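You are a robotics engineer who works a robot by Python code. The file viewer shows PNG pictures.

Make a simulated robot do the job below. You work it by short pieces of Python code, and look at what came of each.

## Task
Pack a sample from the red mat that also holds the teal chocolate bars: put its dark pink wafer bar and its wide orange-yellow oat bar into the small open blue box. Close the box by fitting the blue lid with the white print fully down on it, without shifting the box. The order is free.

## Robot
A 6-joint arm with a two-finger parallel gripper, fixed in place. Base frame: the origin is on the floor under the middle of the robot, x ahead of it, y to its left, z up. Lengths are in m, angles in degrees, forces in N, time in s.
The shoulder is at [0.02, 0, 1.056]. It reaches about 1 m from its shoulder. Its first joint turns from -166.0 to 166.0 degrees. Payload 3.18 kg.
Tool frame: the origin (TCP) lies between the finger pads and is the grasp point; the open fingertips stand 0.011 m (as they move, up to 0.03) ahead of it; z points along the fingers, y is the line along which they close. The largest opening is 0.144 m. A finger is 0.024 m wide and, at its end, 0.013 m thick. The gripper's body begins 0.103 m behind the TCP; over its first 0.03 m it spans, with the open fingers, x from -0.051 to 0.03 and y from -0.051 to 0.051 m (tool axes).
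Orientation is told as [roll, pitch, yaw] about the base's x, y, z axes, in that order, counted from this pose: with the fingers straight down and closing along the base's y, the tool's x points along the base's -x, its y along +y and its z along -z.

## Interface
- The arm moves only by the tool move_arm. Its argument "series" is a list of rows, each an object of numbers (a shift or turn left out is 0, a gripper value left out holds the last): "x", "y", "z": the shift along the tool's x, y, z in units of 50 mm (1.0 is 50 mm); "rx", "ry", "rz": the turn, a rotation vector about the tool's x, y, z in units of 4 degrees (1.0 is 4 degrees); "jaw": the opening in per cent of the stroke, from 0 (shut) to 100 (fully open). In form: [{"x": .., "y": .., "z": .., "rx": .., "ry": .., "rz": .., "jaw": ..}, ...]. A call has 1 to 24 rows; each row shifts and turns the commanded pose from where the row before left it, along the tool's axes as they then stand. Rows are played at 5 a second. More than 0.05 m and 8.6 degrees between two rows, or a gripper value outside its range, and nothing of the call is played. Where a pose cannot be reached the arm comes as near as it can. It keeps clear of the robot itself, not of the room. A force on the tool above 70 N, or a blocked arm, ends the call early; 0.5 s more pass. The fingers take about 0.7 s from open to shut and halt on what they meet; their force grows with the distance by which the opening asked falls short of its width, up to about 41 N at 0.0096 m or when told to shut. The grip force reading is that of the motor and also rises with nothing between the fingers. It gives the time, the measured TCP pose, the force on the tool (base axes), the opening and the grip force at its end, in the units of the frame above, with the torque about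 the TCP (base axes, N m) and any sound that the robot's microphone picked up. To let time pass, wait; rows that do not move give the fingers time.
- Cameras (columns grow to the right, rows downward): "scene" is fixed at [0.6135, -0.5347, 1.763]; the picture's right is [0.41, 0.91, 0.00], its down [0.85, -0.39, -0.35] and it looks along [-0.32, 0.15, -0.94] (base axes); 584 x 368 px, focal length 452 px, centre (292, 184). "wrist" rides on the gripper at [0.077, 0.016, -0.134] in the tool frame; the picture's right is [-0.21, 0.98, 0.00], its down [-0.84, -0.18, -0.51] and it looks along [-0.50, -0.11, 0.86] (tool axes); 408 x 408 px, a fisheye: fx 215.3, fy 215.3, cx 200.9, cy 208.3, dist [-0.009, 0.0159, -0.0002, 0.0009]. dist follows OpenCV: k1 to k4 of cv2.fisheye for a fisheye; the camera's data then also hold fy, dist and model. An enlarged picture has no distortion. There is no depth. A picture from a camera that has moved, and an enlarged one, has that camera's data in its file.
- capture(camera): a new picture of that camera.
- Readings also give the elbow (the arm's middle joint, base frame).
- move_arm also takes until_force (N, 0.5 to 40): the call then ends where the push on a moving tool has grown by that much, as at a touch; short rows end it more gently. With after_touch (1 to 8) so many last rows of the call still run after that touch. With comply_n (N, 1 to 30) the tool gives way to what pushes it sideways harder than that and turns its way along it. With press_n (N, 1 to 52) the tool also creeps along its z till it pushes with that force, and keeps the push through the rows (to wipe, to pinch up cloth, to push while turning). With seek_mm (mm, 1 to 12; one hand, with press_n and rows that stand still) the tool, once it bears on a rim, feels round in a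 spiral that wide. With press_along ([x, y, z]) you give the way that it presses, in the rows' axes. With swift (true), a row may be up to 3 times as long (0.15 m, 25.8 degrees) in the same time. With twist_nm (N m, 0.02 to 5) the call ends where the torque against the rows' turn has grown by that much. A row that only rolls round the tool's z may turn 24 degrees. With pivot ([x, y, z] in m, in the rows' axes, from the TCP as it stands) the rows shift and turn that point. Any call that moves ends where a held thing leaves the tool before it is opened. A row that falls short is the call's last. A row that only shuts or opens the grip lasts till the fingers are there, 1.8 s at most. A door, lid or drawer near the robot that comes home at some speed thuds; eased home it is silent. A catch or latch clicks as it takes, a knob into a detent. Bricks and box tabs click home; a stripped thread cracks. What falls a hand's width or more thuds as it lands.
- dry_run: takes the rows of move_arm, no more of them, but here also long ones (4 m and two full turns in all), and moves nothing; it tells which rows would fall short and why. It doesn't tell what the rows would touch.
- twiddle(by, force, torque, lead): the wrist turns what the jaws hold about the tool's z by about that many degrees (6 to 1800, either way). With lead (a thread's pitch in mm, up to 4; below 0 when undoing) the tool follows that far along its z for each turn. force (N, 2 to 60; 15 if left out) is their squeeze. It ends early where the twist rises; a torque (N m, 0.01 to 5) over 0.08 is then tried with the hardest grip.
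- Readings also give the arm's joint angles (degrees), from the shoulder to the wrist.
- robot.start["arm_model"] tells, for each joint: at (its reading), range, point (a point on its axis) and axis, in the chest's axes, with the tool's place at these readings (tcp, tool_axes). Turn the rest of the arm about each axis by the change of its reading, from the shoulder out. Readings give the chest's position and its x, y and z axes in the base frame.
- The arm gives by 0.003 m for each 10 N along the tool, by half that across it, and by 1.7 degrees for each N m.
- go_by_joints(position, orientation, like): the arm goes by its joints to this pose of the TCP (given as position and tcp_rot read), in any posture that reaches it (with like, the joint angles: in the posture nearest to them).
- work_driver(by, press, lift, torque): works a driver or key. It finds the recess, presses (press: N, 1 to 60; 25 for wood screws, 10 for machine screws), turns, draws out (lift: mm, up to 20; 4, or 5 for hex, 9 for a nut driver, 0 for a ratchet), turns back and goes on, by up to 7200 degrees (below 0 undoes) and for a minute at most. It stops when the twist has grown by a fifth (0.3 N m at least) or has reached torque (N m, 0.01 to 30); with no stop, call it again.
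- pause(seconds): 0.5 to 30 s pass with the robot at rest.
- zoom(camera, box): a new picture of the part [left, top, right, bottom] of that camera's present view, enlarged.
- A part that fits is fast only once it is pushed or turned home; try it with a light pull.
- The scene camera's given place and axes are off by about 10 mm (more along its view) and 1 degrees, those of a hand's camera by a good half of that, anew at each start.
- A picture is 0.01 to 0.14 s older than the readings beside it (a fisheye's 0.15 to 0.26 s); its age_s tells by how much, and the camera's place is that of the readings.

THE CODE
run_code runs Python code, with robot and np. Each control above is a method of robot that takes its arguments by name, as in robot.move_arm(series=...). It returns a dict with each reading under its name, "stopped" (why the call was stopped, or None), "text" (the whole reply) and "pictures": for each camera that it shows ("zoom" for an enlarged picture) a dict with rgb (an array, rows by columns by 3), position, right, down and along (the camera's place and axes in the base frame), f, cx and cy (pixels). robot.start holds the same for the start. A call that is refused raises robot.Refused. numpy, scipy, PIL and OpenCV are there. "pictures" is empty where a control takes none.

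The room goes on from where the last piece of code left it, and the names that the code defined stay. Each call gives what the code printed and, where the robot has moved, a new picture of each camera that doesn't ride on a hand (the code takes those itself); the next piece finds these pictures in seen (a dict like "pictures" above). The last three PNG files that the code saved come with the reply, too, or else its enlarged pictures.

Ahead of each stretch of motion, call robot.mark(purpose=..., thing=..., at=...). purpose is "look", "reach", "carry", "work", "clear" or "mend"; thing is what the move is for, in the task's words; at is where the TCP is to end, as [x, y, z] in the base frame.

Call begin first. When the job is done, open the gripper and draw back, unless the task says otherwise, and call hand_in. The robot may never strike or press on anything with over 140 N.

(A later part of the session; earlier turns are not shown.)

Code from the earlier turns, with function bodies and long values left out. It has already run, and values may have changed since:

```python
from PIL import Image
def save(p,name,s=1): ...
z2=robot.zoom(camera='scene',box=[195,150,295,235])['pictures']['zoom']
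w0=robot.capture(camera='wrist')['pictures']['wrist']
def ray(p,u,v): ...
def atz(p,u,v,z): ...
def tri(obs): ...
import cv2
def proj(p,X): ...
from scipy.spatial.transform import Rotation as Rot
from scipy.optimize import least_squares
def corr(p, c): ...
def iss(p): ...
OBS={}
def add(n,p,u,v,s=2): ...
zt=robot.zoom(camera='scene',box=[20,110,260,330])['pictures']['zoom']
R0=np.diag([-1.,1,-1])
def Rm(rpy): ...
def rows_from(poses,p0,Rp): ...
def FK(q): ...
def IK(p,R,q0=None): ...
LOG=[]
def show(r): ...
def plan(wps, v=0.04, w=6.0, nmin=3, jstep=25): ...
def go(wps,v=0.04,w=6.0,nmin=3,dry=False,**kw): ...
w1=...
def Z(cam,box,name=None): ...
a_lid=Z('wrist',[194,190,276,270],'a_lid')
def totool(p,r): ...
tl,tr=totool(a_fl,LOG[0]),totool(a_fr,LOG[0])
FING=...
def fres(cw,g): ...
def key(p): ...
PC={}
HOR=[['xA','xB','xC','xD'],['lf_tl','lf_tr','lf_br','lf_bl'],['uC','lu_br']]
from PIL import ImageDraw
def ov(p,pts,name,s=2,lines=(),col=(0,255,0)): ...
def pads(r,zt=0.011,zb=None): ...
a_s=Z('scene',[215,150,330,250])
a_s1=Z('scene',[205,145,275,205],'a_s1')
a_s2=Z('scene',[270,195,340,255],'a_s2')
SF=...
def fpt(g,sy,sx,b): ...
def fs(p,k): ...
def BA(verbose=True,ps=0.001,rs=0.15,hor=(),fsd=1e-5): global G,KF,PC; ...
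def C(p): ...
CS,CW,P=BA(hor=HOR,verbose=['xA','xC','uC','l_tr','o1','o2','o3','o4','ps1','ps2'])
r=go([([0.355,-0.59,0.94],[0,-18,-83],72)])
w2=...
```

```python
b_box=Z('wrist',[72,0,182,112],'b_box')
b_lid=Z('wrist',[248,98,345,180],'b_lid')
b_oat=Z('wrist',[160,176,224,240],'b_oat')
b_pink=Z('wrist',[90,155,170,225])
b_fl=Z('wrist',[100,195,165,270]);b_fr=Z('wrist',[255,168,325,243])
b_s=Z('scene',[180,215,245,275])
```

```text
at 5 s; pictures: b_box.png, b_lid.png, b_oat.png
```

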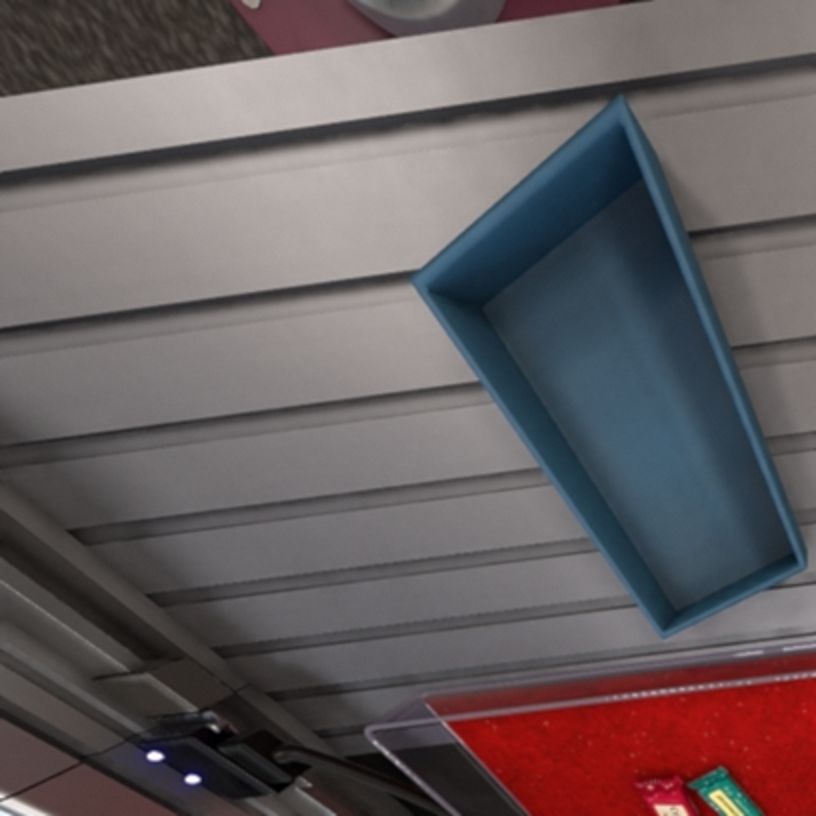

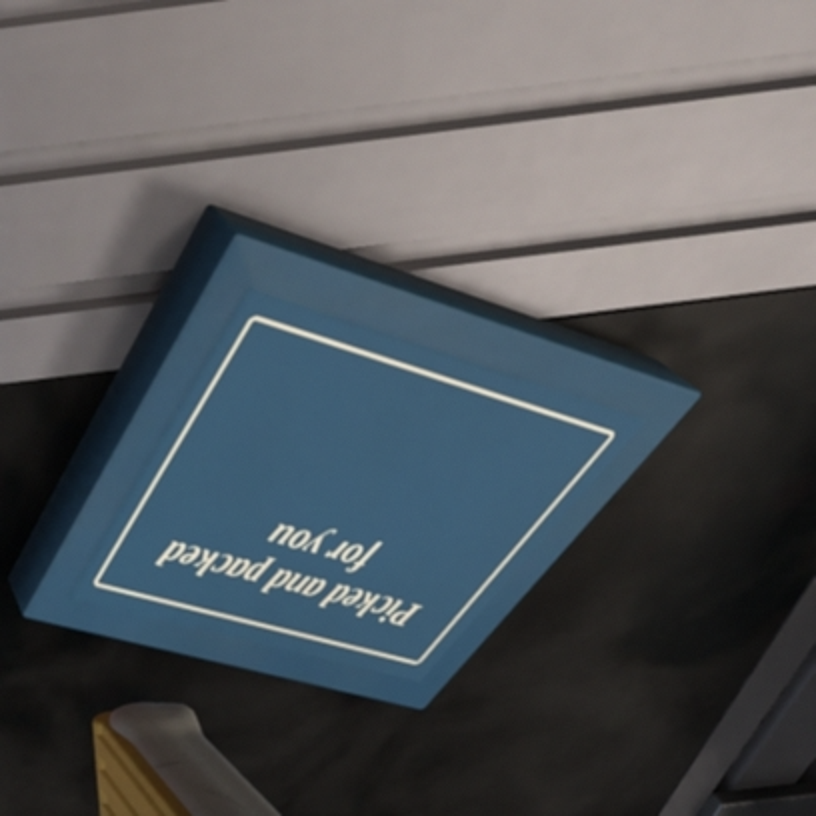

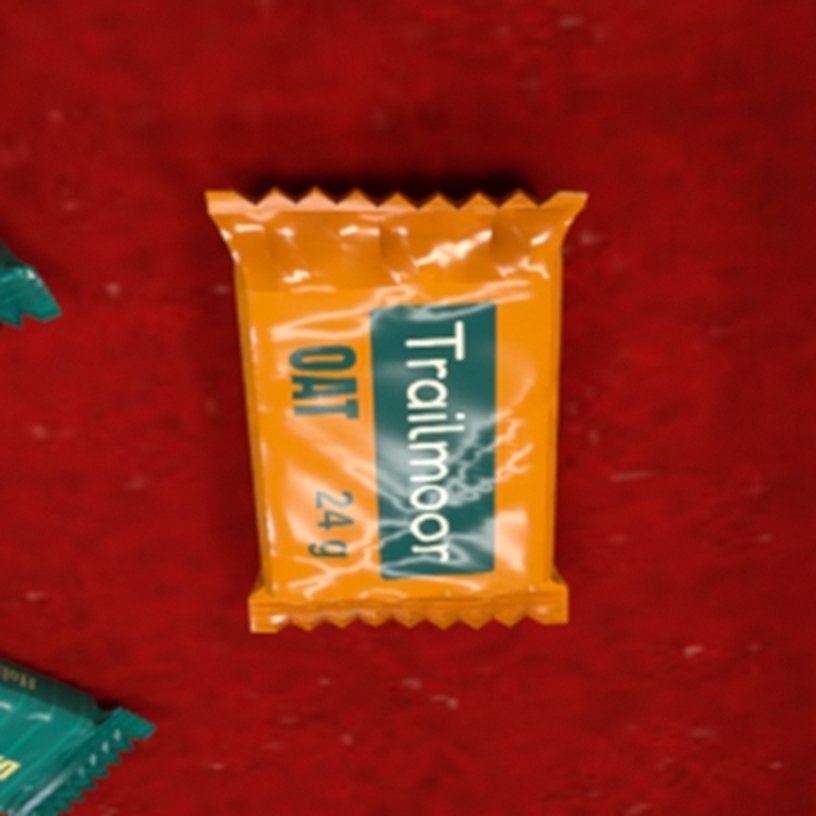

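```python
save(b_pink,'b_pink.png',2);save(b_fl,'b_fl.png',2);save(b_fr,'b_fr.png',2)
```

```text
at 5 s; pictures: b_pink.png, b_fl.png, b_fr.png
```

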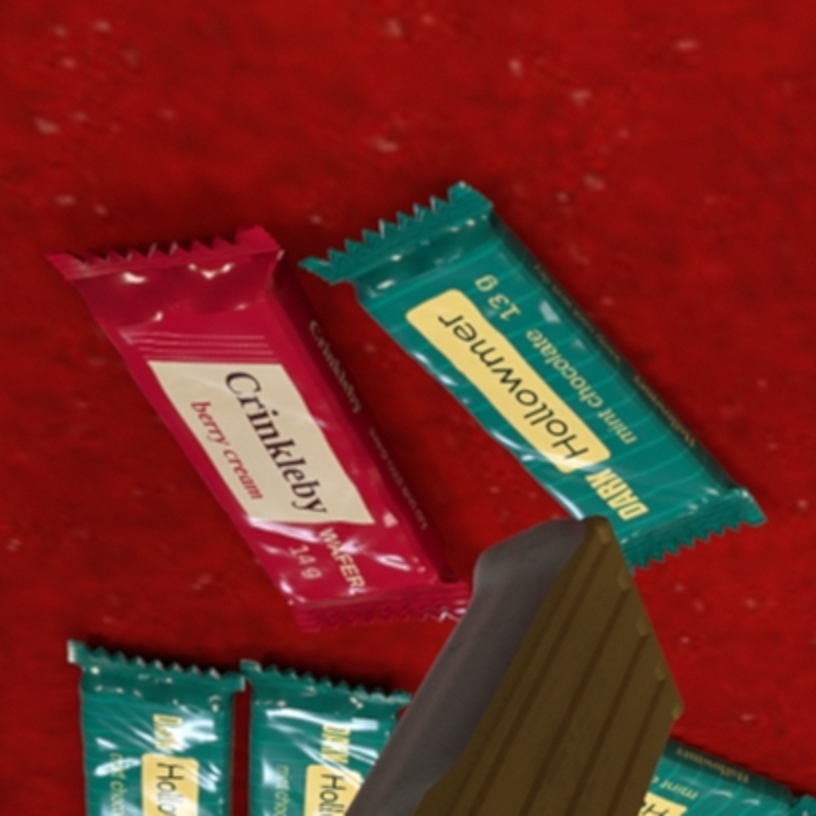

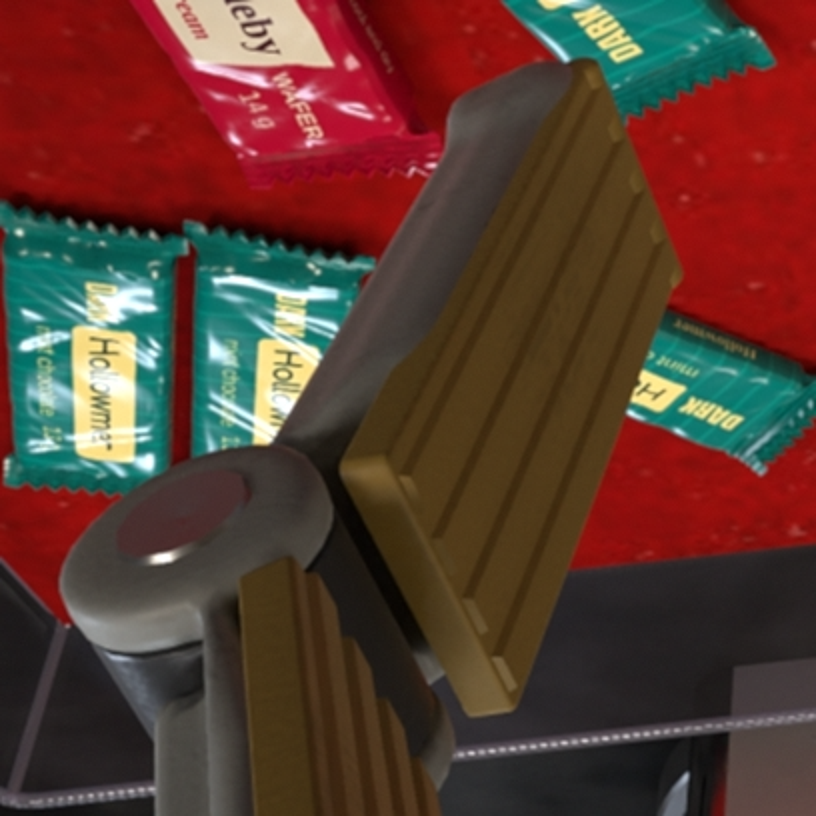

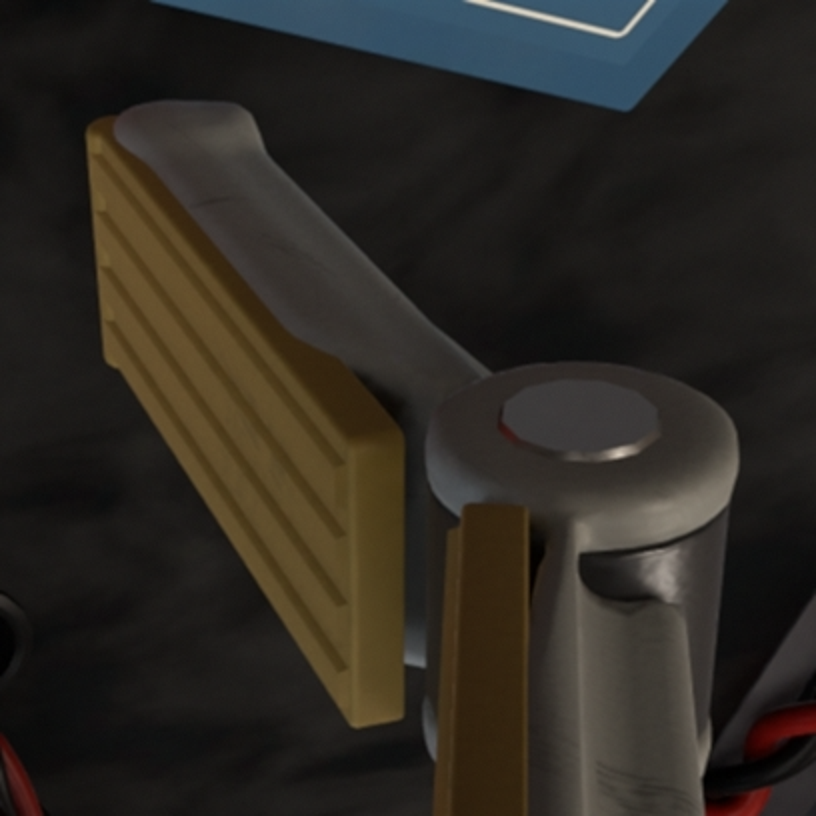

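```python
s_oat=Z('scene',[105,235,170,290],'s_oat');s_pink=Z('scene',[115,178,180,240],'s_pink');save(b_s,'b_s.png',2)
```

```text
at 5 s; pictures: s_oat.png, s_pink.png, b_s.png
```

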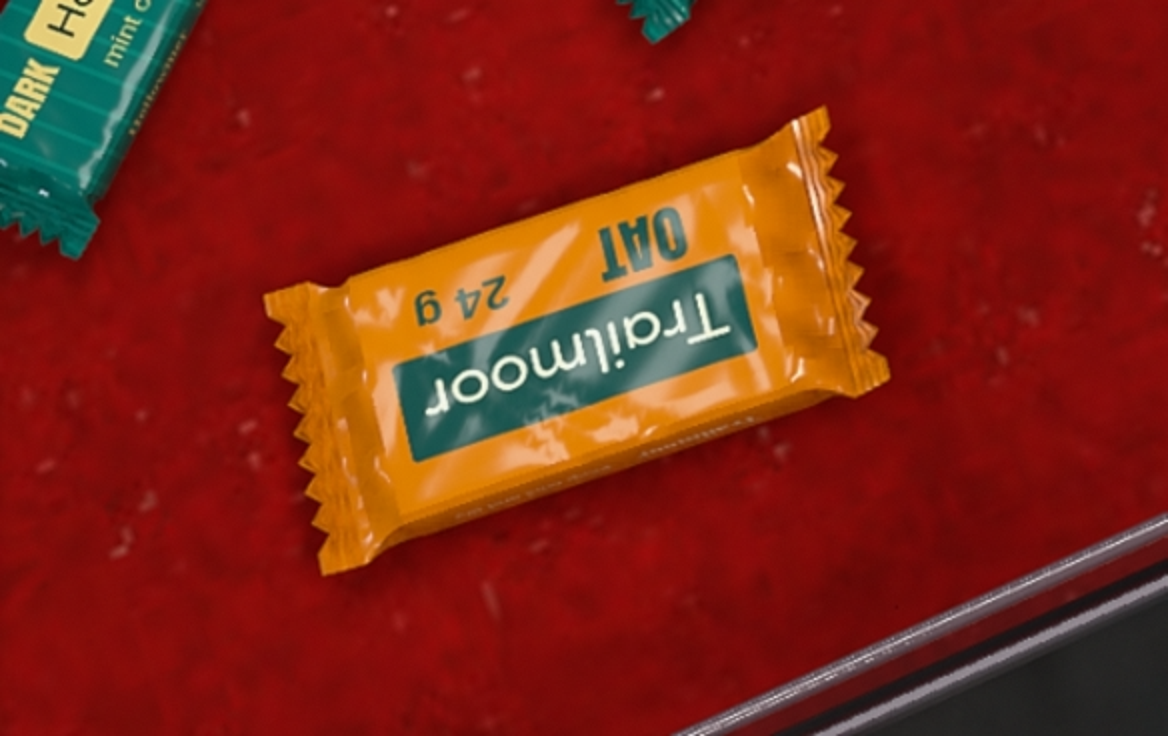

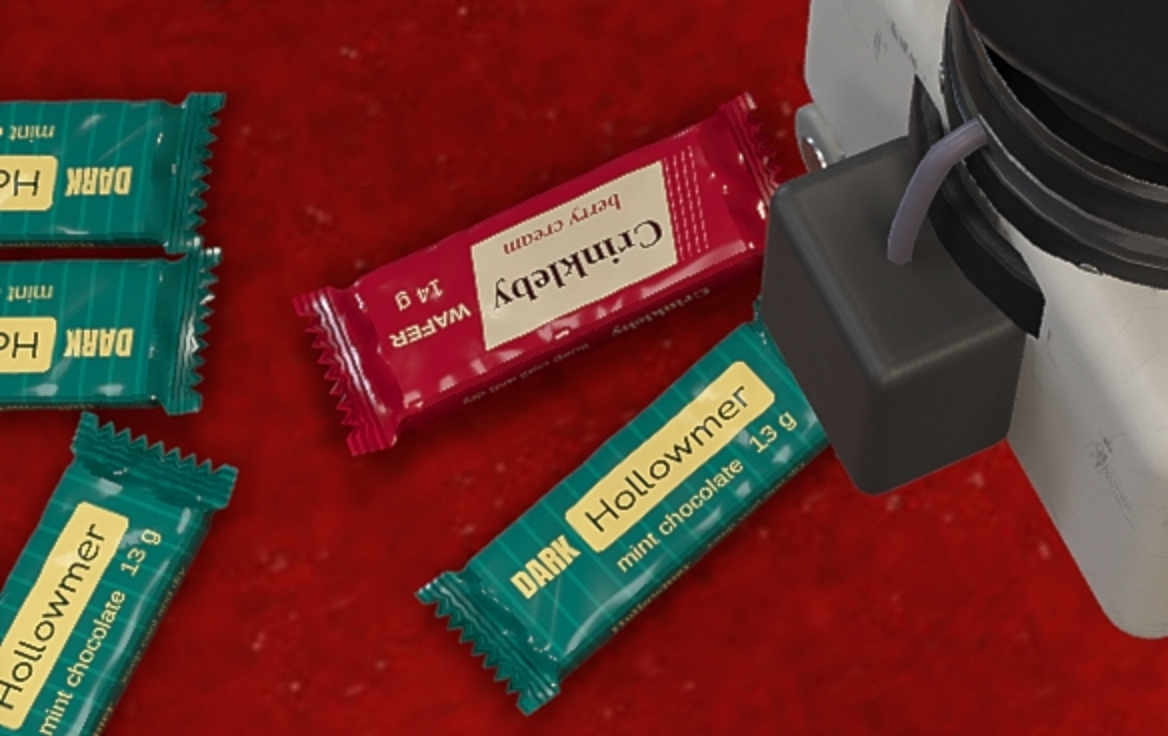

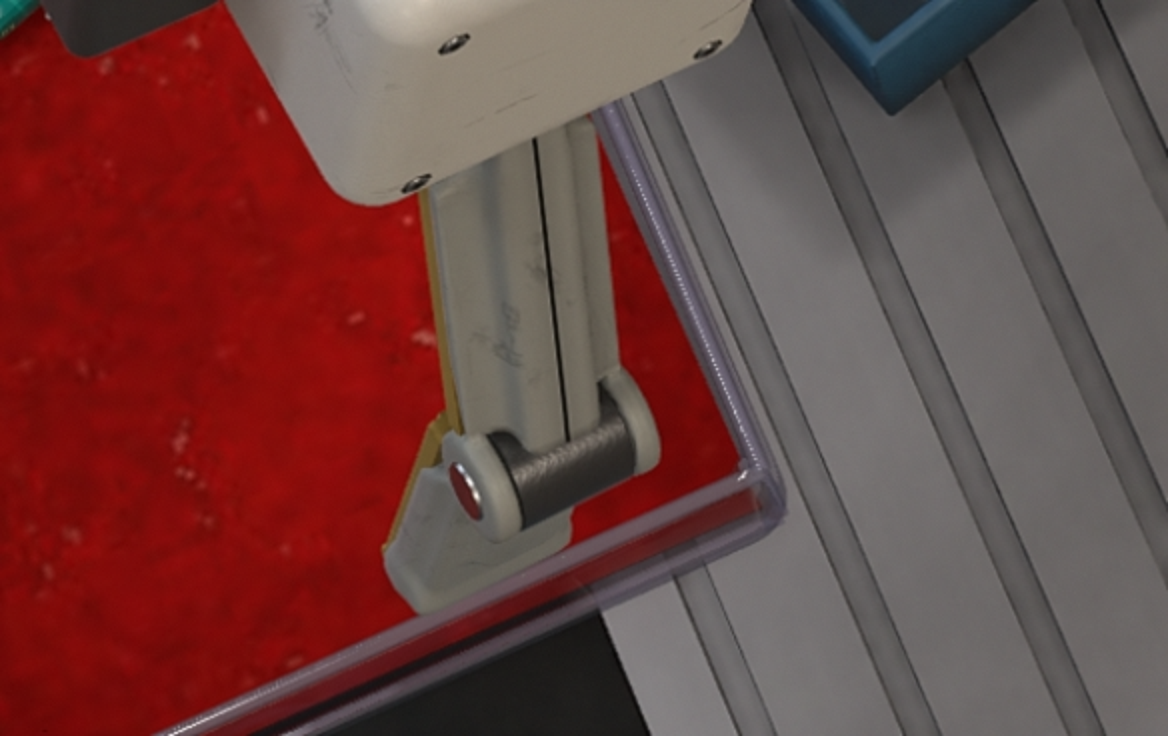

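```python
for n,uv in dict(xA=(663,639),xB=(411,277),xC=(623,93),xD=(806,567),iA=(665,630),iB=(428,288),iC=(621,116),iD=(798,563),fA=(677,612)).items(): add(n,b_box,*uv)
for n,uv in dict(l_tl=(24,617),l_tr=(237,235),l_br=(702,394),l_bl=(425,710),lf_tl=(96,584),lf_tr=(254,318),lf_br=(614,433),lf_bl=(418,663)).items(): add(n,b_lid,*uv)
add('lu_tr',b_lid,210,204);add('lu_tr',a_lid,305,131);add('lu_tl',b_lid,9,580);add('lu_tl',a_lid,40,398)
for n in ('o1','o2','o3','o4','p1'): OBS[n]=OBS[n][1:]
for n,a,b in [('o1',(826,106),(205,192)),('o2',(890,377),(588,192)),('o3',(323,576),(568,623)),('o4',(263,294),(250,633)),('ol1',(734,253),(370,308)),('ol2',(758,348),(497,303)),('ol3',(415,463),(494,572)),('ol4',(392,364),(382,579))]:
    add(n,s_oat,*a);add(n,b_oat,*b)
for n,a,b in [('p1',(749,91),(46,256)),('p4',(291,298),(303,632)),('pl1',(660,158),(147,361)),('pl2',(678,263),(280,364)),('pl3',(485,350),(374,524)),('pl4',(471,247),(251,520))]:
    add(n,s_pink,*a);add(n,b_pink,*b)
add('p2',b_pink,263,226)
HOR=[['xA','xB','xC','xD'],['lf_tl','lf_tr','lf_br','lf_bl'],['uC','lu_br','lu_tr']]
CS,CW,P=BA(hor=HOR)
def rect(p,c,half,z,res=0.0004,ang=0):
    a=np.arange(-half[0],half[0],res);b=np.arange(-half[1],half[1],res);A,B=np.meshgrid(a,-b)
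    ca,sa=np.cos(np.radians(ang)),np.sin(np.radians(ang))
    X=np.stack([c[0]+A*ca-B*sa,c[1]+A*sa+B*ca,A*0+z],-1);uv=proj(C(p),X.reshape(-1,3)).reshape(*A.shape,2).astype(np.float32)-0.5
    return cv2.remap(p['rgb'],uv[...,0],uv[...,1],cv2.INTER_CUBIC)
for c in ([0.368,-0.76],[0.285,-0.70],[0.33,-0.655]):
  sc=[]
  for z in np.arange(0.79,0.82,0.001):
    a=rect(s_oat,c,(.014,.014),z).astype(float).sum(2);b=rect(b_oat,c,(.014,.014),z).astype(float).sum(2)
    a=cv2.GaussianBlur(a,(0,0),1)-cv2.GaussianBlur(a,(0,0),6);b=cv2.GaussianBlur(b,(0,0),1)-cv2.GaussianBlur(b,(0,0),6)
    sc.append((round(np.corrcoef(a.ravel(),b.ravel())[0,1],2),round(z,3)))
  print(c,max(sc))
def fingfit(pl,pr,r,uv):
    out=[]
    for p,sy,u in ((totool(pl,r),-1,uv[:4]),(totool(pr,r),1,uv[4:])):
        for k in ('position','right','down','along'): p[k]=tl[k]
        def f(x): return np.concatenate([proj(corr(p,CW),fpt(G,sy,sx,b)+[0,x[0]+b*x[2],x[1]])[0]-np.array(w)/2 for (sx,b),w in zip([(1,0),(-1,0),(1,1),(-1,1)],u) if w is not None])
        s=least_squares(f,[0,0,0]);print('y',sy*G[3]+s.x[0],'tip z',G[1]+s.x[1],s.x[2],s.fun.round(1))
fingfit(b_fl,b_fr,LOG[1],[(596,60),(683,280),(385,457),(516,710),(87,125),(105,364),(352,445),(353,725)])
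```

```text
cost 62.25776509828891 155
scene [0.0119 0.0022 0.029 ] [-0.6221  1.1202 -0.0244] sd [0.0014 0.0018 0.0027] [0.1225 0.0951 0.1199]
wrist [-0.007  -0.0038 -0.0157] [0.5738 0.1475 0.3934] sd [0.0004 0.0007 0.0012] [0.1302 0.1247 0.1072] [ 0.0003  0.2138  0.0538 -0.0029 -0.9074]
ps1 [ 0.4813 -0.3673  0.812 ] [0.2, 0.4, 0.4, 0.5]
ps2 [ 0.4802 -0.1972  0.8125] [0.4, 0.3, 0.3]
green [ 0.6826 -0.2318  0.8208] [0.1, 0.1]
blue [ 0.7625 -0.2313  0.8205] [0.2, 0.3]
lf_br [ 0.547  -0.6009  0.8151] [0.1, 0.7, 1.0, 0.8]
l_br [ 0.5626 -0.5944  0.8146] [0.8, 1.0, 1.0, 0.4]
xA [ 0.268  -0.5272  0.832 ] [0.8, 0.7, 0.5]
xB [ 0.2376 -0.4226  0.8325] [0.5, 0.6, 0.6]
xC [ 0.3132 -0.4008  0.8327] [1.4, 0.8, 0.2]
xD [ 0.3434 -0.5056  0.832 ] [1.0, 0.6, 1.6]
iA [ 0.2698 -0.5241  0.8313] [0.4, 0.6, 0.8]
iB [ 0.2404 -0.4245  0.8317] [1.6, 0.8, 1.2]
iC [ 0.3116 -0.4038  0.8334] [1.1, 0.6, 0.6]
iD [ 0.3398 -0.5038  0.831 ] [0.7, 0.8, 1.0]
uC [ 0.3134 -0.4008  0.7994] [0.3, 0.2]
uD [ 0.3435 -0.5051  0.7996] [0.3, 0.3]
fA [ 0.2705 -0.5208  0.8067] [0.7, 0.5, 1.9]
l_tl [ 0.4245 -0.6305  0.8146] [0.3, 0.7, 0.9]
l_tr [ 0.4561 -0.552   0.8143] [1.2, 0.4, 0.5]
l_bl [ 0.5311 -0.673   0.8151] [0.9, 0.7, 1.2]
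lf_tl [ 0.44   -0.6237  0.8149] [0.3, 0.6, 0.5]
lf_tr [ 0.4625 -0.5672  0.8154] [0.5, 0.6, 0.5]
lf_bl [ 0.5244 -0.6574  0.8151] [0.5, 0.3, 0.3]
lu_br [ 0.5623 -0.5942  0.7994] [0.9, 2.0, 0.8]
o1 [ 0.3143 -0.6734  0.8155] [0.6, 0.6, 0.5]
o2 [ 0.3587 -0.6779  0.8179] [0.7, 0.3, 0.2]
o3 [ 0.3508 -0.765   0.8136] [0.2, 0.0, 0.1]
o4 [ 0.3058 -0.7608  0.8123] [0.2, 0.0, 0.1]
p1 [ 0.1998 -0.6215  0.8128] [0.7, 0.2, 0.5]
p2 [ 0.2343 -0.6191  0.815 ] [1.0, 1.0, 0.9]
lu_tr [ 0.4561 -0.5517  0.7995] [0.1, 0.1]
lu_tl [ 0.4248 -0.6312  0.7986] [0.2, 0.2]
ol1 [ 0.3311 -0.693   0.8179] [0.1, 0.1]
ol2 [ 0.3465 -0.6943  0.8182] [0.0, 0.0]
ol3 [ 0.3415 -0.7464  0.8179] [0.1, 0.1]
ol4 [ 0.3262 -0.7449  0.8183] [0.3, 0.3]
p4 [ 0.2036 -0.7088  0.8125] [0.5, 0.5]
pl1 [ 0.2073 -0.6399  0.8166] [0.4, 0.3]
pl2 [ 0.227  -0.6434  0.8165] [0.4, 0.3]
pl3 [ 0.2286 -0.6797  0.8167] [0.1, 0.1]
pl4 [ 0.2089 -0.676   0.8163] [0.3, 0.3]
b1 [-0.1865 -0.1068  0.0538] [1.0]
b2 [-0.0031 -0.2166  0.0538] [0.8, 0.4, 0.2]
b3 [ 0.1837 -0.1127  0.0538] [1.2, 0.4, 0.2]
b4 [0.1871 0.1011 0.0538] [0.8, 0.2]
b5 [0.0037 0.2109 0.0538] [0.6, 0.3]
fing [ 0.0119  0.011  -0.0455  0.0725  0.0118  0.0742] [ 0.1 -0.3 -0.6 -0.6 -0.2  0.7 -0.3  0.3  0.3 -0.  -0.2  0.1 -0.2  0.2
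 -0.9  0.9] [-0.2 -0.3  0.3 -0.8  0.8 -0.5  0.2  0.8  0.5  1. ] kf 7.501578473520262e-09 -2.753713815685206e-08
[ 0.3552 -0.352   1.0699] [ 0.0004 -0.0027 -0.0011] [ 0.0768  0.1732 -0.3535]
[ 0.3556 -0.4741  1.0418] [0.002  0.0007 0.0005] [ 0.1376 -0.0254  0.1305]
[ 0.3609 -0.0124  1.0888] [ 0.0004 -0.0002 -0.0009] [-0.0975  0.0854  0.0891]
[0.368, -0.76] (np.float64(0.32), np.float64(0.804))
[0.285, -0.7] (np.float64(0.45), np.float64(0.808))
[0.33, -0.655] (np.float64(0.09), np.float64(0.79))
y -0.05230732889631065 tip z 0.023445010457530335 -0.00031771233363089336 [ 0.2 -0.9 -1.  -2.8  1.3  1.4 -0.9  1. ]
y 0.0526434314577809 tip z 0.0242772204161192 0.0002409688417788142 [ 0.3  1.5 -0.4 -2.1  0.1 -0.6 -0.1  1. ]
at 5 s; pictures: none, as the robot has not moved
```

```python
def TC(p):
    q=dict(p)
    for k in ('position','right','down','along'): q[k]=tl[k]
    return corr(q,CW)
def atx(p,u,v,x):
    o,d=ray(p,u/2,v/2);return o+d*(x-o[0])/d[0]
for uv in [(87,125),(160,100),(235,102),(252,115),(268,160),(350,243),(430,322),(487,372),(578,418),(738,450)]: print(uv,atx(TC(b_fr),*uv,0.011))
for uv in [(596,60),(530,63),(455,100),(445,150),(370,290),(280,440)]: print(uv,atx(TC(b_fl),*uv,0.011))
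for n,p,yaw,ts in [('oat',[0.333,-0.712,0.84],-95.4,[15,17,18,19,20]),('oat up',[0.335,-0.695,0.885],-95.4,[17,18,19,20]),('oat up2',[0.33,-0.66,0.93],-92,[18,19,20]),('pink',[0.22,-0.675,0.84],-87,[6,8,10]),('pink up',[0.222,-0.66,0.90],-87,[8,10]),('box',[0.29,-0.458,0.84],-73.8,[19,21]),('lid',[0.485,-0.61,0.833],-21.7,[14,16,18,20]),('lid up',[0.47,-0.60,0.89],-21.7,[16,18,20])]:
    for t in ts: print(n,t,*IK(np.array(p),Rm([0,-t,yaw]),[60,50,0,70,0,40,0]))
print('tray corners',tri([(C(zt),577/2,70/2),(C(w2),26/2,320/2),(C(w1),39/2,375/2)]),tri([(C(b_s),762/2,482/2),(C(w2),482/2,225/2),(C(w1),393/2,427/2)]))
print('box floor', [ (n,atz(C(p),u/2,v/2,z)-P[n]) for n,p,u,v in [('iB',b_box,481,308),('iB',z2,657,160)] for z in (0.803,0.806,0.808)])
```

```text
(87, 125) [0.011  0.0533 0.027 ]
(160, 100) [0.011  0.0604 0.0292]
(235, 102) [0.011  0.0659 0.0255]
(252, 115) [0.011  0.0663 0.0221]
(268, 160) [0.011  0.0645 0.0127]
(350, 243) [ 0.011   0.0649 -0.0042]
(430, 322) [ 0.011   0.0653 -0.0178]
(487, 372) [ 0.011   0.0659 -0.0255]
(578, 418) [ 0.011   0.0685 -0.0328]
(738, 450) [ 0.011   0.0749 -0.0393]
(596, 60) [ 0.011  -0.053   0.0251]
(530, 63) [ 0.011  -0.0599  0.0273]
(455, 100) [ 0.011  -0.0659  0.0226]
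(445, 150) [ 0.011 -0.064  0.013]
(370, 290) [ 0.011  -0.0639 -0.0086]
(280, 440) [ 0.011  -0.0645 -0.0271]
oat 15 [63.6 70.4  0.  35.5 -8.9 61.6 35.2] 0.0
oat 17 [ 63.2  68.1   0.   40.8 -10.7  57.   37. ] 0.0
oat 18 [ 63.   67.2   0.   43.1 -11.7  54.9  37.9] 0.0
oat 19 [ 62.8  66.3  -0.   45.3 -12.7  52.9  38.9] 0.0
oat 20 [ 62.6  65.5   0.   47.3 -13.8  51.   40. ] 0.0
oat up 17 [ 62.4  61.7   0.   46.7 -10.9  57.7  37.7] 0.0
oat up 18 [ 62.2  60.9  -0.   48.7 -11.8  55.8  38.6] 0.0
oat up 19 [ 62.   60.1   0.   50.6 -12.8  54.   39.6] 0.0
oat up 20 [ 61.8  59.4   0.   52.4 -13.9  52.2  40.6] 0.0
oat up2 18 [ 61.5  51.1  -0.   61.  -11.3  52.8  36.1] 0.0
oat up2 19 [ 61.3  50.5  -0.   62.5 -12.3  51.2  37.1] 0.0
oat up2 20 [ 61.1  49.9  -0.   63.9 -13.3  49.6  38. ] 0.0
pink 6 [72.9 59.6  0.  57.3 -1.7 57.3 14.9] 0.0
pink 8 [72.7 58.   0.  60.8 -2.4 53.4 15.6] 0.0
pink 10 [72.5 56.6  0.  64.1 -3.3 49.6 16.4] 0.0
pink up 8 [72.2 51.7  0.  63.3 -2.4 57.3 16. ] 0.0
pink up 10 [72.  50.2  0.  66.5 -3.2 53.7 16.7] 0.0
box 19 [ 56.7  33.2  -0.  117.1 -25.8  12.7  41.5] 0.0
box 21 [  56.4   32.9    0.   118.8  143.1  -10.3 -127.1] 0.0
lid 14 [ 55.3  68.9  -0.   39.7   8.9  59.9 -37.3] 0.0
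lid 16 [ 55.7  67.    0.   44.3  10.7  55.8 -39. ] 0.0
lid 18 [ 56.1  65.3  -0.   48.3  12.8  52.1 -41. ] 0.0
lid 20 [ 56.5  64.   -0.   51.8  15.1  48.6 -43.3] 0.0
lid up 16 [ 56.3  59.4   0.   50.4  10.7  57.4 -39.3] 0.0
lid up 18 [ 56.7  58.   -0.   53.8  12.7  53.9 -41.2] 0.0
lid up 20 [ 57.1  56.7  -0.   57.   14.8  50.7 -43.3] 0.0
tray corners (array([ 0.0987, -0.5537,  0.837 ]), [0.0012, 0.0011, 0.0009]) (array([ 0.4022, -0.5492,  0.841 ]), [0.0014, 0.0005, 0.0009])
box floor [('iB', array([ 0.0002, -0.0005, -0.0287])), ('iB', array([ 0.0015, -0.001 , -0.0257])), ('iB', array([ 0.0024, -0.0012, -0.0237])), ('iB', array([ 0.0006, -0.0001, -0.0287])), ('iB', array([ 0.0018, -0.0004, -0.0257])), ('iB', array([ 0.0026, -0.0006, -0.0237]))]
at 5 s; pictures: none, as the robot has not moved
```

```python
robot.mark(purpose='reach',thing='wide orange-yellow oat bar',at=[0.3332,-0.7113,0.8405])
r=go([([0.3345,-0.701,0.872],[0,-19.5,-95.4],45)],v=0.035)
if r:
    w3=robot.capture(camera='wrist')['pictures']['wrist']
    c_oat=Z('wrist',[140,135,275,255]);ov(c_oat,np.array([P[k] for k in P if k[0]=='o']),'c_oat.png',2,pads(r,0.0293))
    c_s=Z('scene',[100,215,190,300]);ov(c_s,[],'c_s.png',2,pads(r,0.0293))
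    ov(w3,np.array(list(P.values())),'w3.png',2)
```

```text
{'stopped': None, 'clock': 6.6, 'position': [0.3327, -0.7014, 0.8714], 'tcp_rot': [-0.4, -19.2, -95.2], 'force': [-0.2, 0.1, -0.4], 'moment': [-0.01, -0.01, 0.01], 'opening': 0.0648, 'finger_force': 0.0, 'joint angles': [62.4, 61.8, 0.0, 49.4, -13.2, 53.3, 39.4]} []
at 7 s; pictures: scene, c_oat.png, c_s.png, w3.png
```

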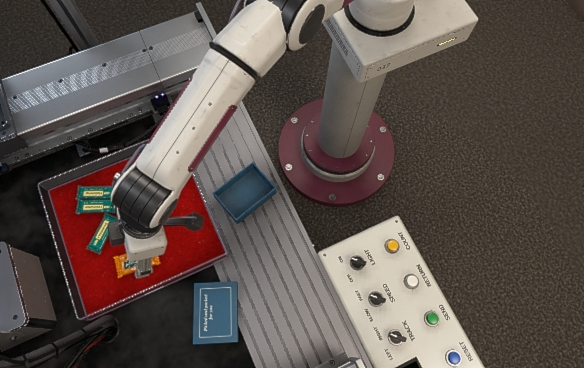

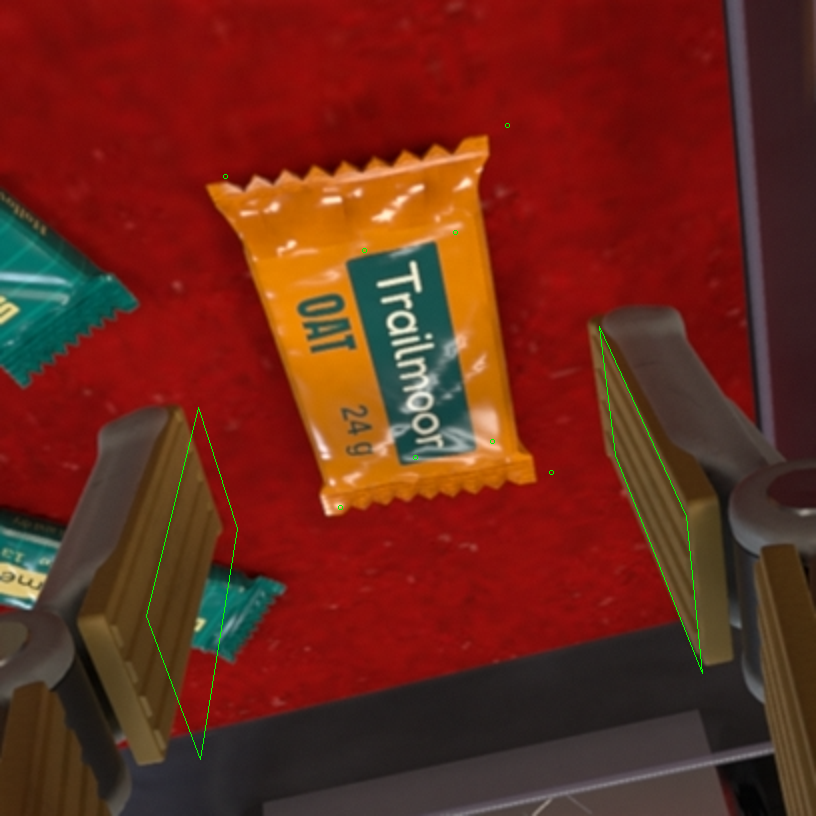

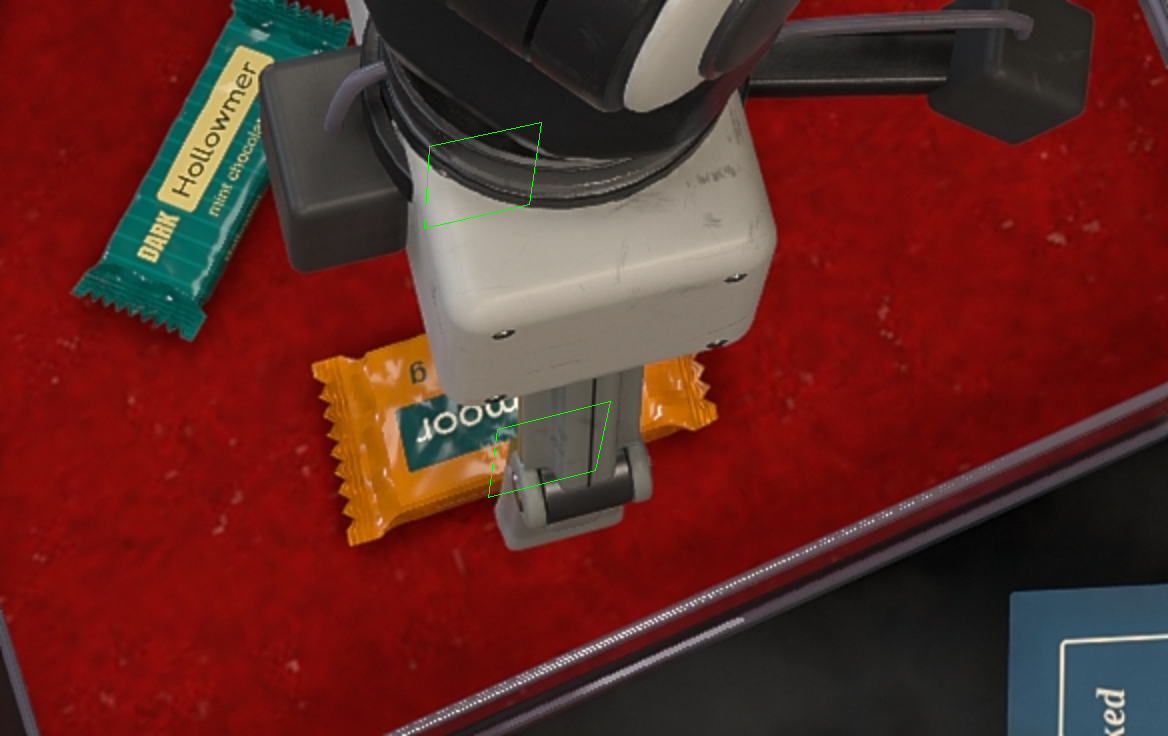

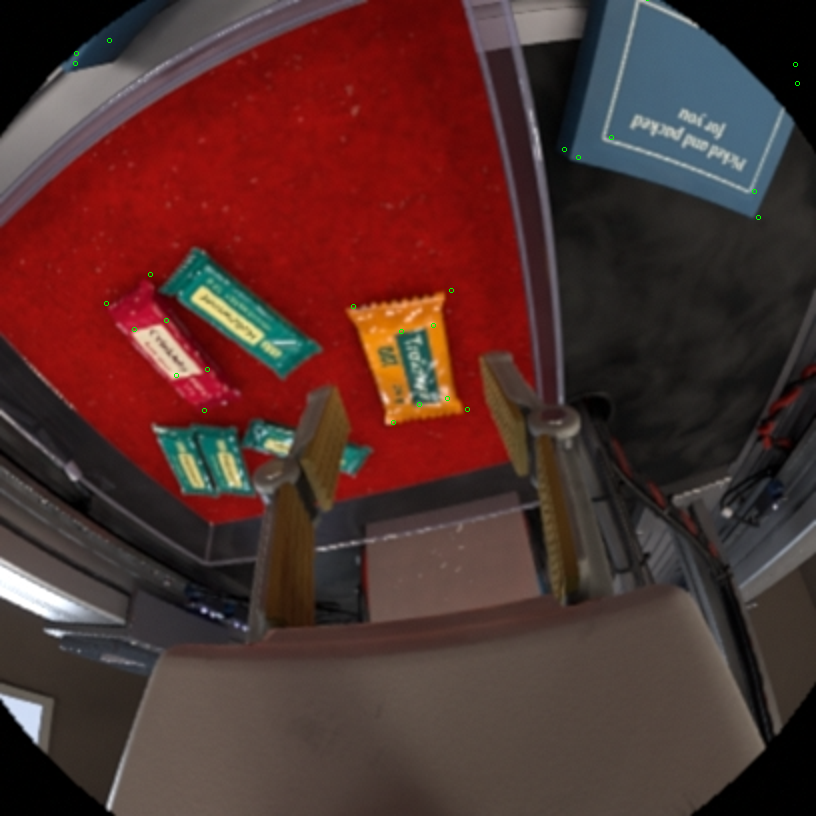

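```python
for n,uv in dict(o1=(205,186),o2=(488,136),o3=(537,481),o4=(326,517),ol1=(346,260),ol2=(435,241),ol3=(476,451),ol4=(400,466)).items(): add(n,c_oat,*uv)
c_lid=Z('wrist',[285,20,390,112],'c_lid');c_pink=Z('wrist',[50,120,165,210],'c_pink')
c_fl=Z('wrist',[125,188,195,262]);c_fr=Z('wrist',[232,170,300,242])
Image.fromarray(np.hstack([c_fl['rgb'],c_fr['rgb']])).resize((1632,816),Image.BICUBIC).save('c_f.png')
print([totool(p,r)['position'] for p,r in ((w0,robot.start),(w1,LOG[0]),(w2,LOG[1]),(w3,LOG[2]))])
print([FK(r['joint angles'])[0]-r['position'] for r in [robot.start]+LOG])
```

```text
[array([ 0.0779,  0.0146, -0.1323]), array([ 0.0757,  0.0171, -0.1333]), array([ 0.0768,  0.0163, -0.1335]), array([ 0.0775,  0.0151, -0.1343])]
[array([-0.0013, -0.0008,  0.0003]), array([ 0.0001, -0.0018,  0.0002]), array([-0.0009, -0.0009,  0.0007]), array([-0.0012, -0.0005,  0.0003])]
at 7 s; pictures: c_lid.png, c_pink.png, c_f.png
```

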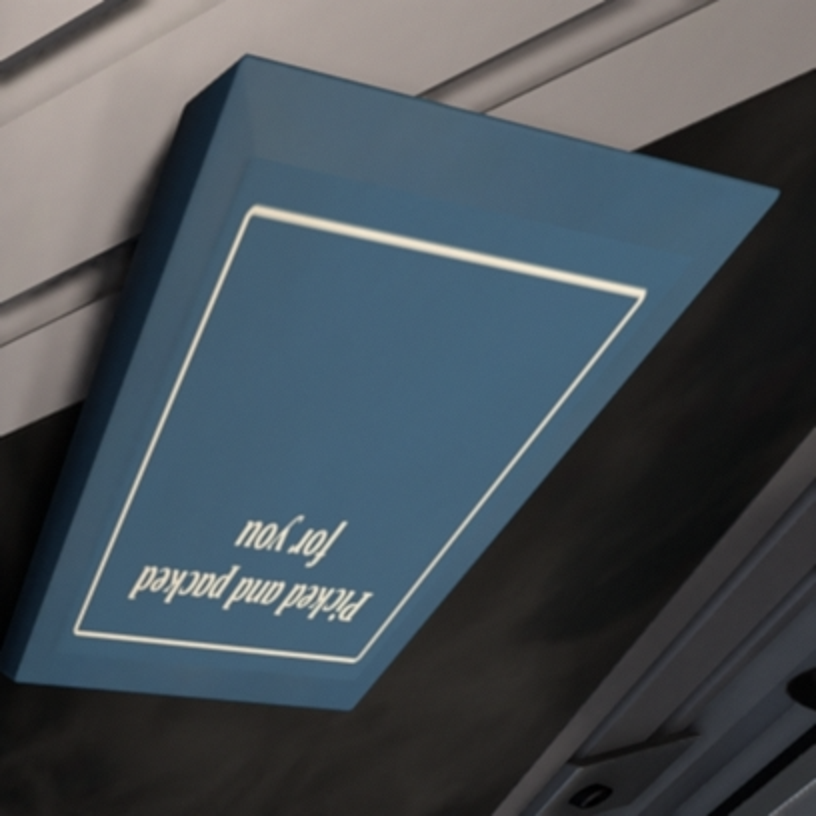

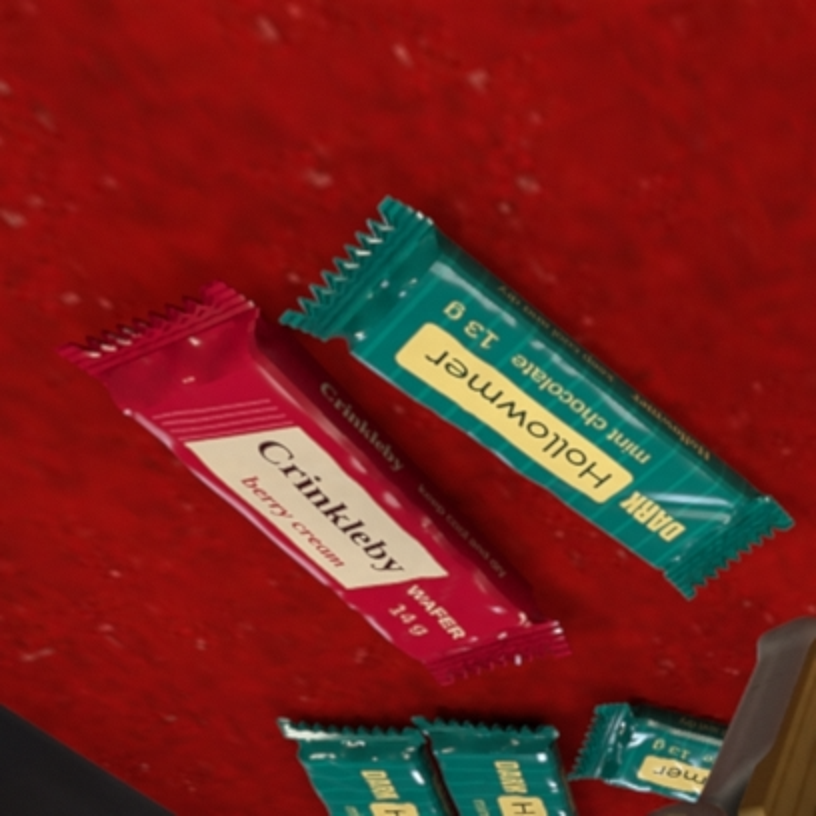

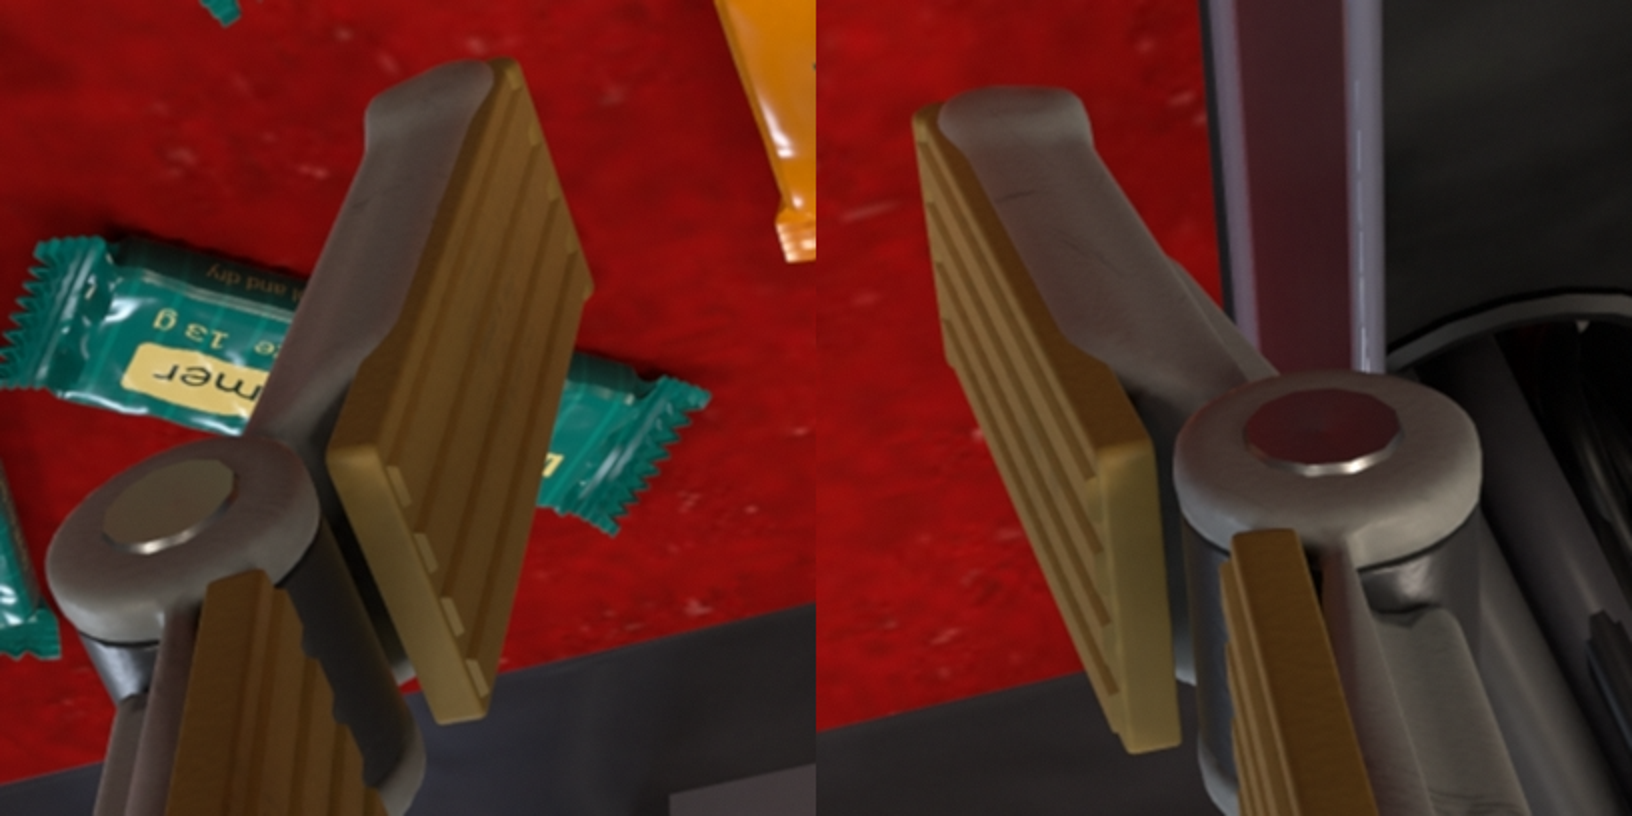

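```python
for n,uv in dict(l_tl=(15,682),l_tr=(247,54),l_br=(781,192),l_bl=(351,711),lf_tl=(76,633),lf_tr=(252,210),lf_br=(646,293),lf_bl=(357,661)).items(): add(n,c_lid,*uv)
for n,uv in dict(p1=(54,350),p2=(215,280),p4=(444,686),pl1=(185,444),pl2=(298,427),pl3=(449,573),pl4=(346,589)).items(): add(n,c_pink,*uv)
add('p3',c_pink,571,654);add('p3',s_pink,352,457)
add('pt1',c_pink,279,320);add('pt1',b_pink,299,264);add('pt2',c_pink,690,600);add('pt2',s_pink,415,592)
ts=[totool(p,r) for p,r in ((w0,robot.start),(w1,LOG[0]),(w2,LOG[1]),(w3,LOG[2]))]
NOM={k:np.mean([t[k] for t in ts],0) for k in ('position','right','down','along')};NOM['position']=np.array([0.077,0.0158,-0.1336]);print(NOM)
for t in (tl,tr): t.update(NOM)
CS,CW,P=BA(hor=HOR,verbose=[k for k in OBS if k[0] in 'oxlp'])
def camR(p): return np.stack([p['right'],p['down'],p['along']],1)
def toolpose(q):
    t=TC(q);R=camR(q)@camR(t).T;p=q['position']-R@t['position']
    return p,Rot.from_matrix(R@R0.T).as_euler('xyz',degrees=True)
for p,r in ((w0,robot.start),(w1,LOG[0]),(w2,LOG[1]),(w3,LOG[2])): print(*toolpose(C(p)),'given',*toolpose(corr(p,CW)),r['position'],r['tcp_rot'])
fingfit(c_fl,c_fr,LOG[2],[(516,60),(594,290),(373,447),(485,716),(913-816,115),(945-816,355),(1101-816,452),(1127-816,752)])
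```

```text
{'position': array([ 0.077 ,  0.0158, -0.1336]), 'right': array([-0.2089,  0.9779, -0.0012]), 'down': array([-0.8421, -0.1805, -0.5083]), 'along': array([-0.4972, -0.1053,  0.8612])}
cost 69.88374517575824 204
scene [0.0127 0.0029 0.0254] [-0.5649  1.0784  0.0307] sd [0.0014 0.0017 0.0023] [0.1132 0.0889 0.1085]
wrist [-0.0051 -0.0029 -0.0165] [0.6084 0.1022 0.4192] sd [0.0004 0.0007 0.0011] [0.119  0.1112 0.103 ] [-0.0012  0.2143  0.0533 -0.0021 -0.962 ]
ps1 [ 0.4818 -0.3673  0.8125] [0.2, 0.4, 0.4, 0.4]
ps2 [ 0.4809 -0.1967  0.8128] [0.4, 0.2, 0.2]
lf_br [ 0.5475 -0.6016  0.8157] [0.3, 0.7, 1.2, 0.7, 0.5]
l_br [ 0.5631 -0.595   0.8152] [1.0, 1.1, 1.0, 0.2, 0.8]
xA [ 0.2678 -0.5275  0.833 ] [0.8, 0.6, 0.5]
xB [ 0.2375 -0.4226  0.8336] [0.4, 0.6, 0.7]
xC [ 0.3133 -0.4008  0.8337] [1.5, 0.7, 0.2]
xD [ 0.3435 -0.5059  0.833 ] [1.0, 0.7, 1.6]
l_tl [ 0.4246 -0.6313  0.8154] [0.7, 0.7, 0.8, 0.8]
l_tr [ 0.4564 -0.5524  0.8154] [1.1, 0.8, 1.0, 0.5]
l_bl [ 0.5315 -0.674   0.8156] [0.7, 0.4, 1.5, 0.7]
lf_tl [ 0.4403 -0.6245  0.8157] [0.4, 0.7, 0.4, 0.6]
lf_tr [ 0.4628 -0.5679  0.8159] [1.0, 0.9, 0.2, 0.4]
lf_bl [ 0.5249 -0.6583  0.8158] [0.5, 0.2, 0.4, 0.2]
lu_br [ 0.5628 -0.5949  0.8   ] [0.9, 2.0, 0.8]
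o1 [ 0.3142 -0.6741  0.8165] [0.7, 0.7, 0.4, 0.3]
o2 [ 0.3588 -0.6787  0.8189] [0.8, 0.2, 0.1, 0.4]
o3 [ 0.3507 -0.7661  0.8147] [0.2, 0.0, 0.2, 0.3]
o4 [ 0.3055 -0.7618  0.8135] [0.3, 0.1, 0.1, 0.5]
p1 [ 0.1995 -0.6218  0.814 ] [0.7, 0.6, 0.4, 0.5]
p2 [ 0.234  -0.6193  0.8167] [1.2, 1.0, 0.7, 0.6]
lu_tr [ 0.4564 -0.5522  0.8001] [0.2, 0.2]
lu_tl [ 0.425  -0.6319  0.7994] [0.2, 0.2]
ol1 [ 0.3311 -0.6938  0.8189] [0.1, 0.2, 0.2]
ol2 [ 0.3464 -0.6952  0.8191] [0.1, 0.2, 0.3]
ol3 [ 0.3414 -0.7474  0.819 ] [0.3, 0.2, 0.5]
ol4 [ 0.326  -0.7458  0.8193] [0.3, 0.4, 0.3]
p4 [ 0.2031 -0.7097  0.8134] [0.8, 0.3, 0.5]
pl1 [ 0.2067 -0.6408  0.8172] [0.7, 0.2, 0.4]
pl2 [ 0.2267 -0.6441  0.8176] [0.3, 0.3, 0.1]
pl3 [ 0.2281 -0.6805  0.8174] [0.1, 0.5, 0.7]
pl4 [ 0.2084 -0.6766  0.8175] [0.4, 0.2, 0.2]
p3 [ 0.2367 -0.708   0.8168] [0.5, 0.5]
pt1 [ 0.2345 -0.6292  0.8127] [0.2, 0.2]
pt2 [ 0.2636 -0.7067  0.8121] [0.5, 0.5]
fing [ 0.012   0.0109 -0.0461  0.073   0.0119  0.0748] [ 0.5 -0.3 -0.3 -0.6 -0.2  0.8 -0.3  0.3  0.4 -0.1 -0.1  0.  -0.3  0.2
 -0.9  1. ] [-0.4 -0.4  0.2 -1.   0.5 -0.8  0.4  0.8  0.7  0.8] kf 9.903432519380006e-09 -4.774120583587836e-08
[ 0.3552 -0.352   1.0699] [-0.0007 -0.0027 -0.0015] [ 0.0306  0.1211 -0.4101]
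[ 0.3556 -0.4741  1.0418] [0.0008 0.001  0.0003] [ 0.076  -0.0754  0.0668]
[ 0.3593 -0.586   0.9726] [ 0.0014 -0.0005 -0.0002] [0.0833 0.0355 0.1417]
[ 0.3609 -0.0124  1.0888] [ 0.0002 -0.0001 -0.001 ] [-0.0661  0.0521  0.0645]
[ 0.4375 -0.0282  0.9561] [-0.1023 -0.0602 -0.0682] given [ 0.4378 -0.0286  0.9552] [-0.1641  0.0207 -0.0387] [0.439, -0.027, 0.9566] [0.0, -0.1, 0.0]
[ 0.3839 -0.4486  0.9541] [  0.0024 -11.7698 -64.4533] given [ 0.3849 -0.4516  0.9549] [  0.1827 -11.8191 -64.8778] [0.3829, -0.4509, 0.9549] [0.1, -11.8, -64.9]
[ 0.3546 -0.5907  0.9392] [  0.137  -18.0633 -83.1006] given [ 0.3542 -0.5899  0.9388] [  0.1205 -18.1448 -83.0004] [0.3536, -0.5899, 0.939] [0.1, -18.2, -83.0]
[ 0.3339 -0.7008  0.8718] [ -0.1957 -19.2972 -95.2915] given [ 0.3322 -0.7009  0.8722] [ -0.3498 -19.3569 -95.1807] [0.3327, -0.7014, 0.8714] [-0.4, -19.2, -95.2]
y -0.03315744850436397 tip z 0.029484755738212777 -0.00037564179870526395 [ 0.4 -1.1 -0.9 -1.3  0.9  0.4 -0.7  1. ]
y 0.033095257119786635 tip z 0.03020493057346759 0.00030167005218732296 [-0.2 -1.1  0.4  2.  -0.9  0.   0.8 -0.7]
at 7 s; pictures: none, as the robot has not moved
```

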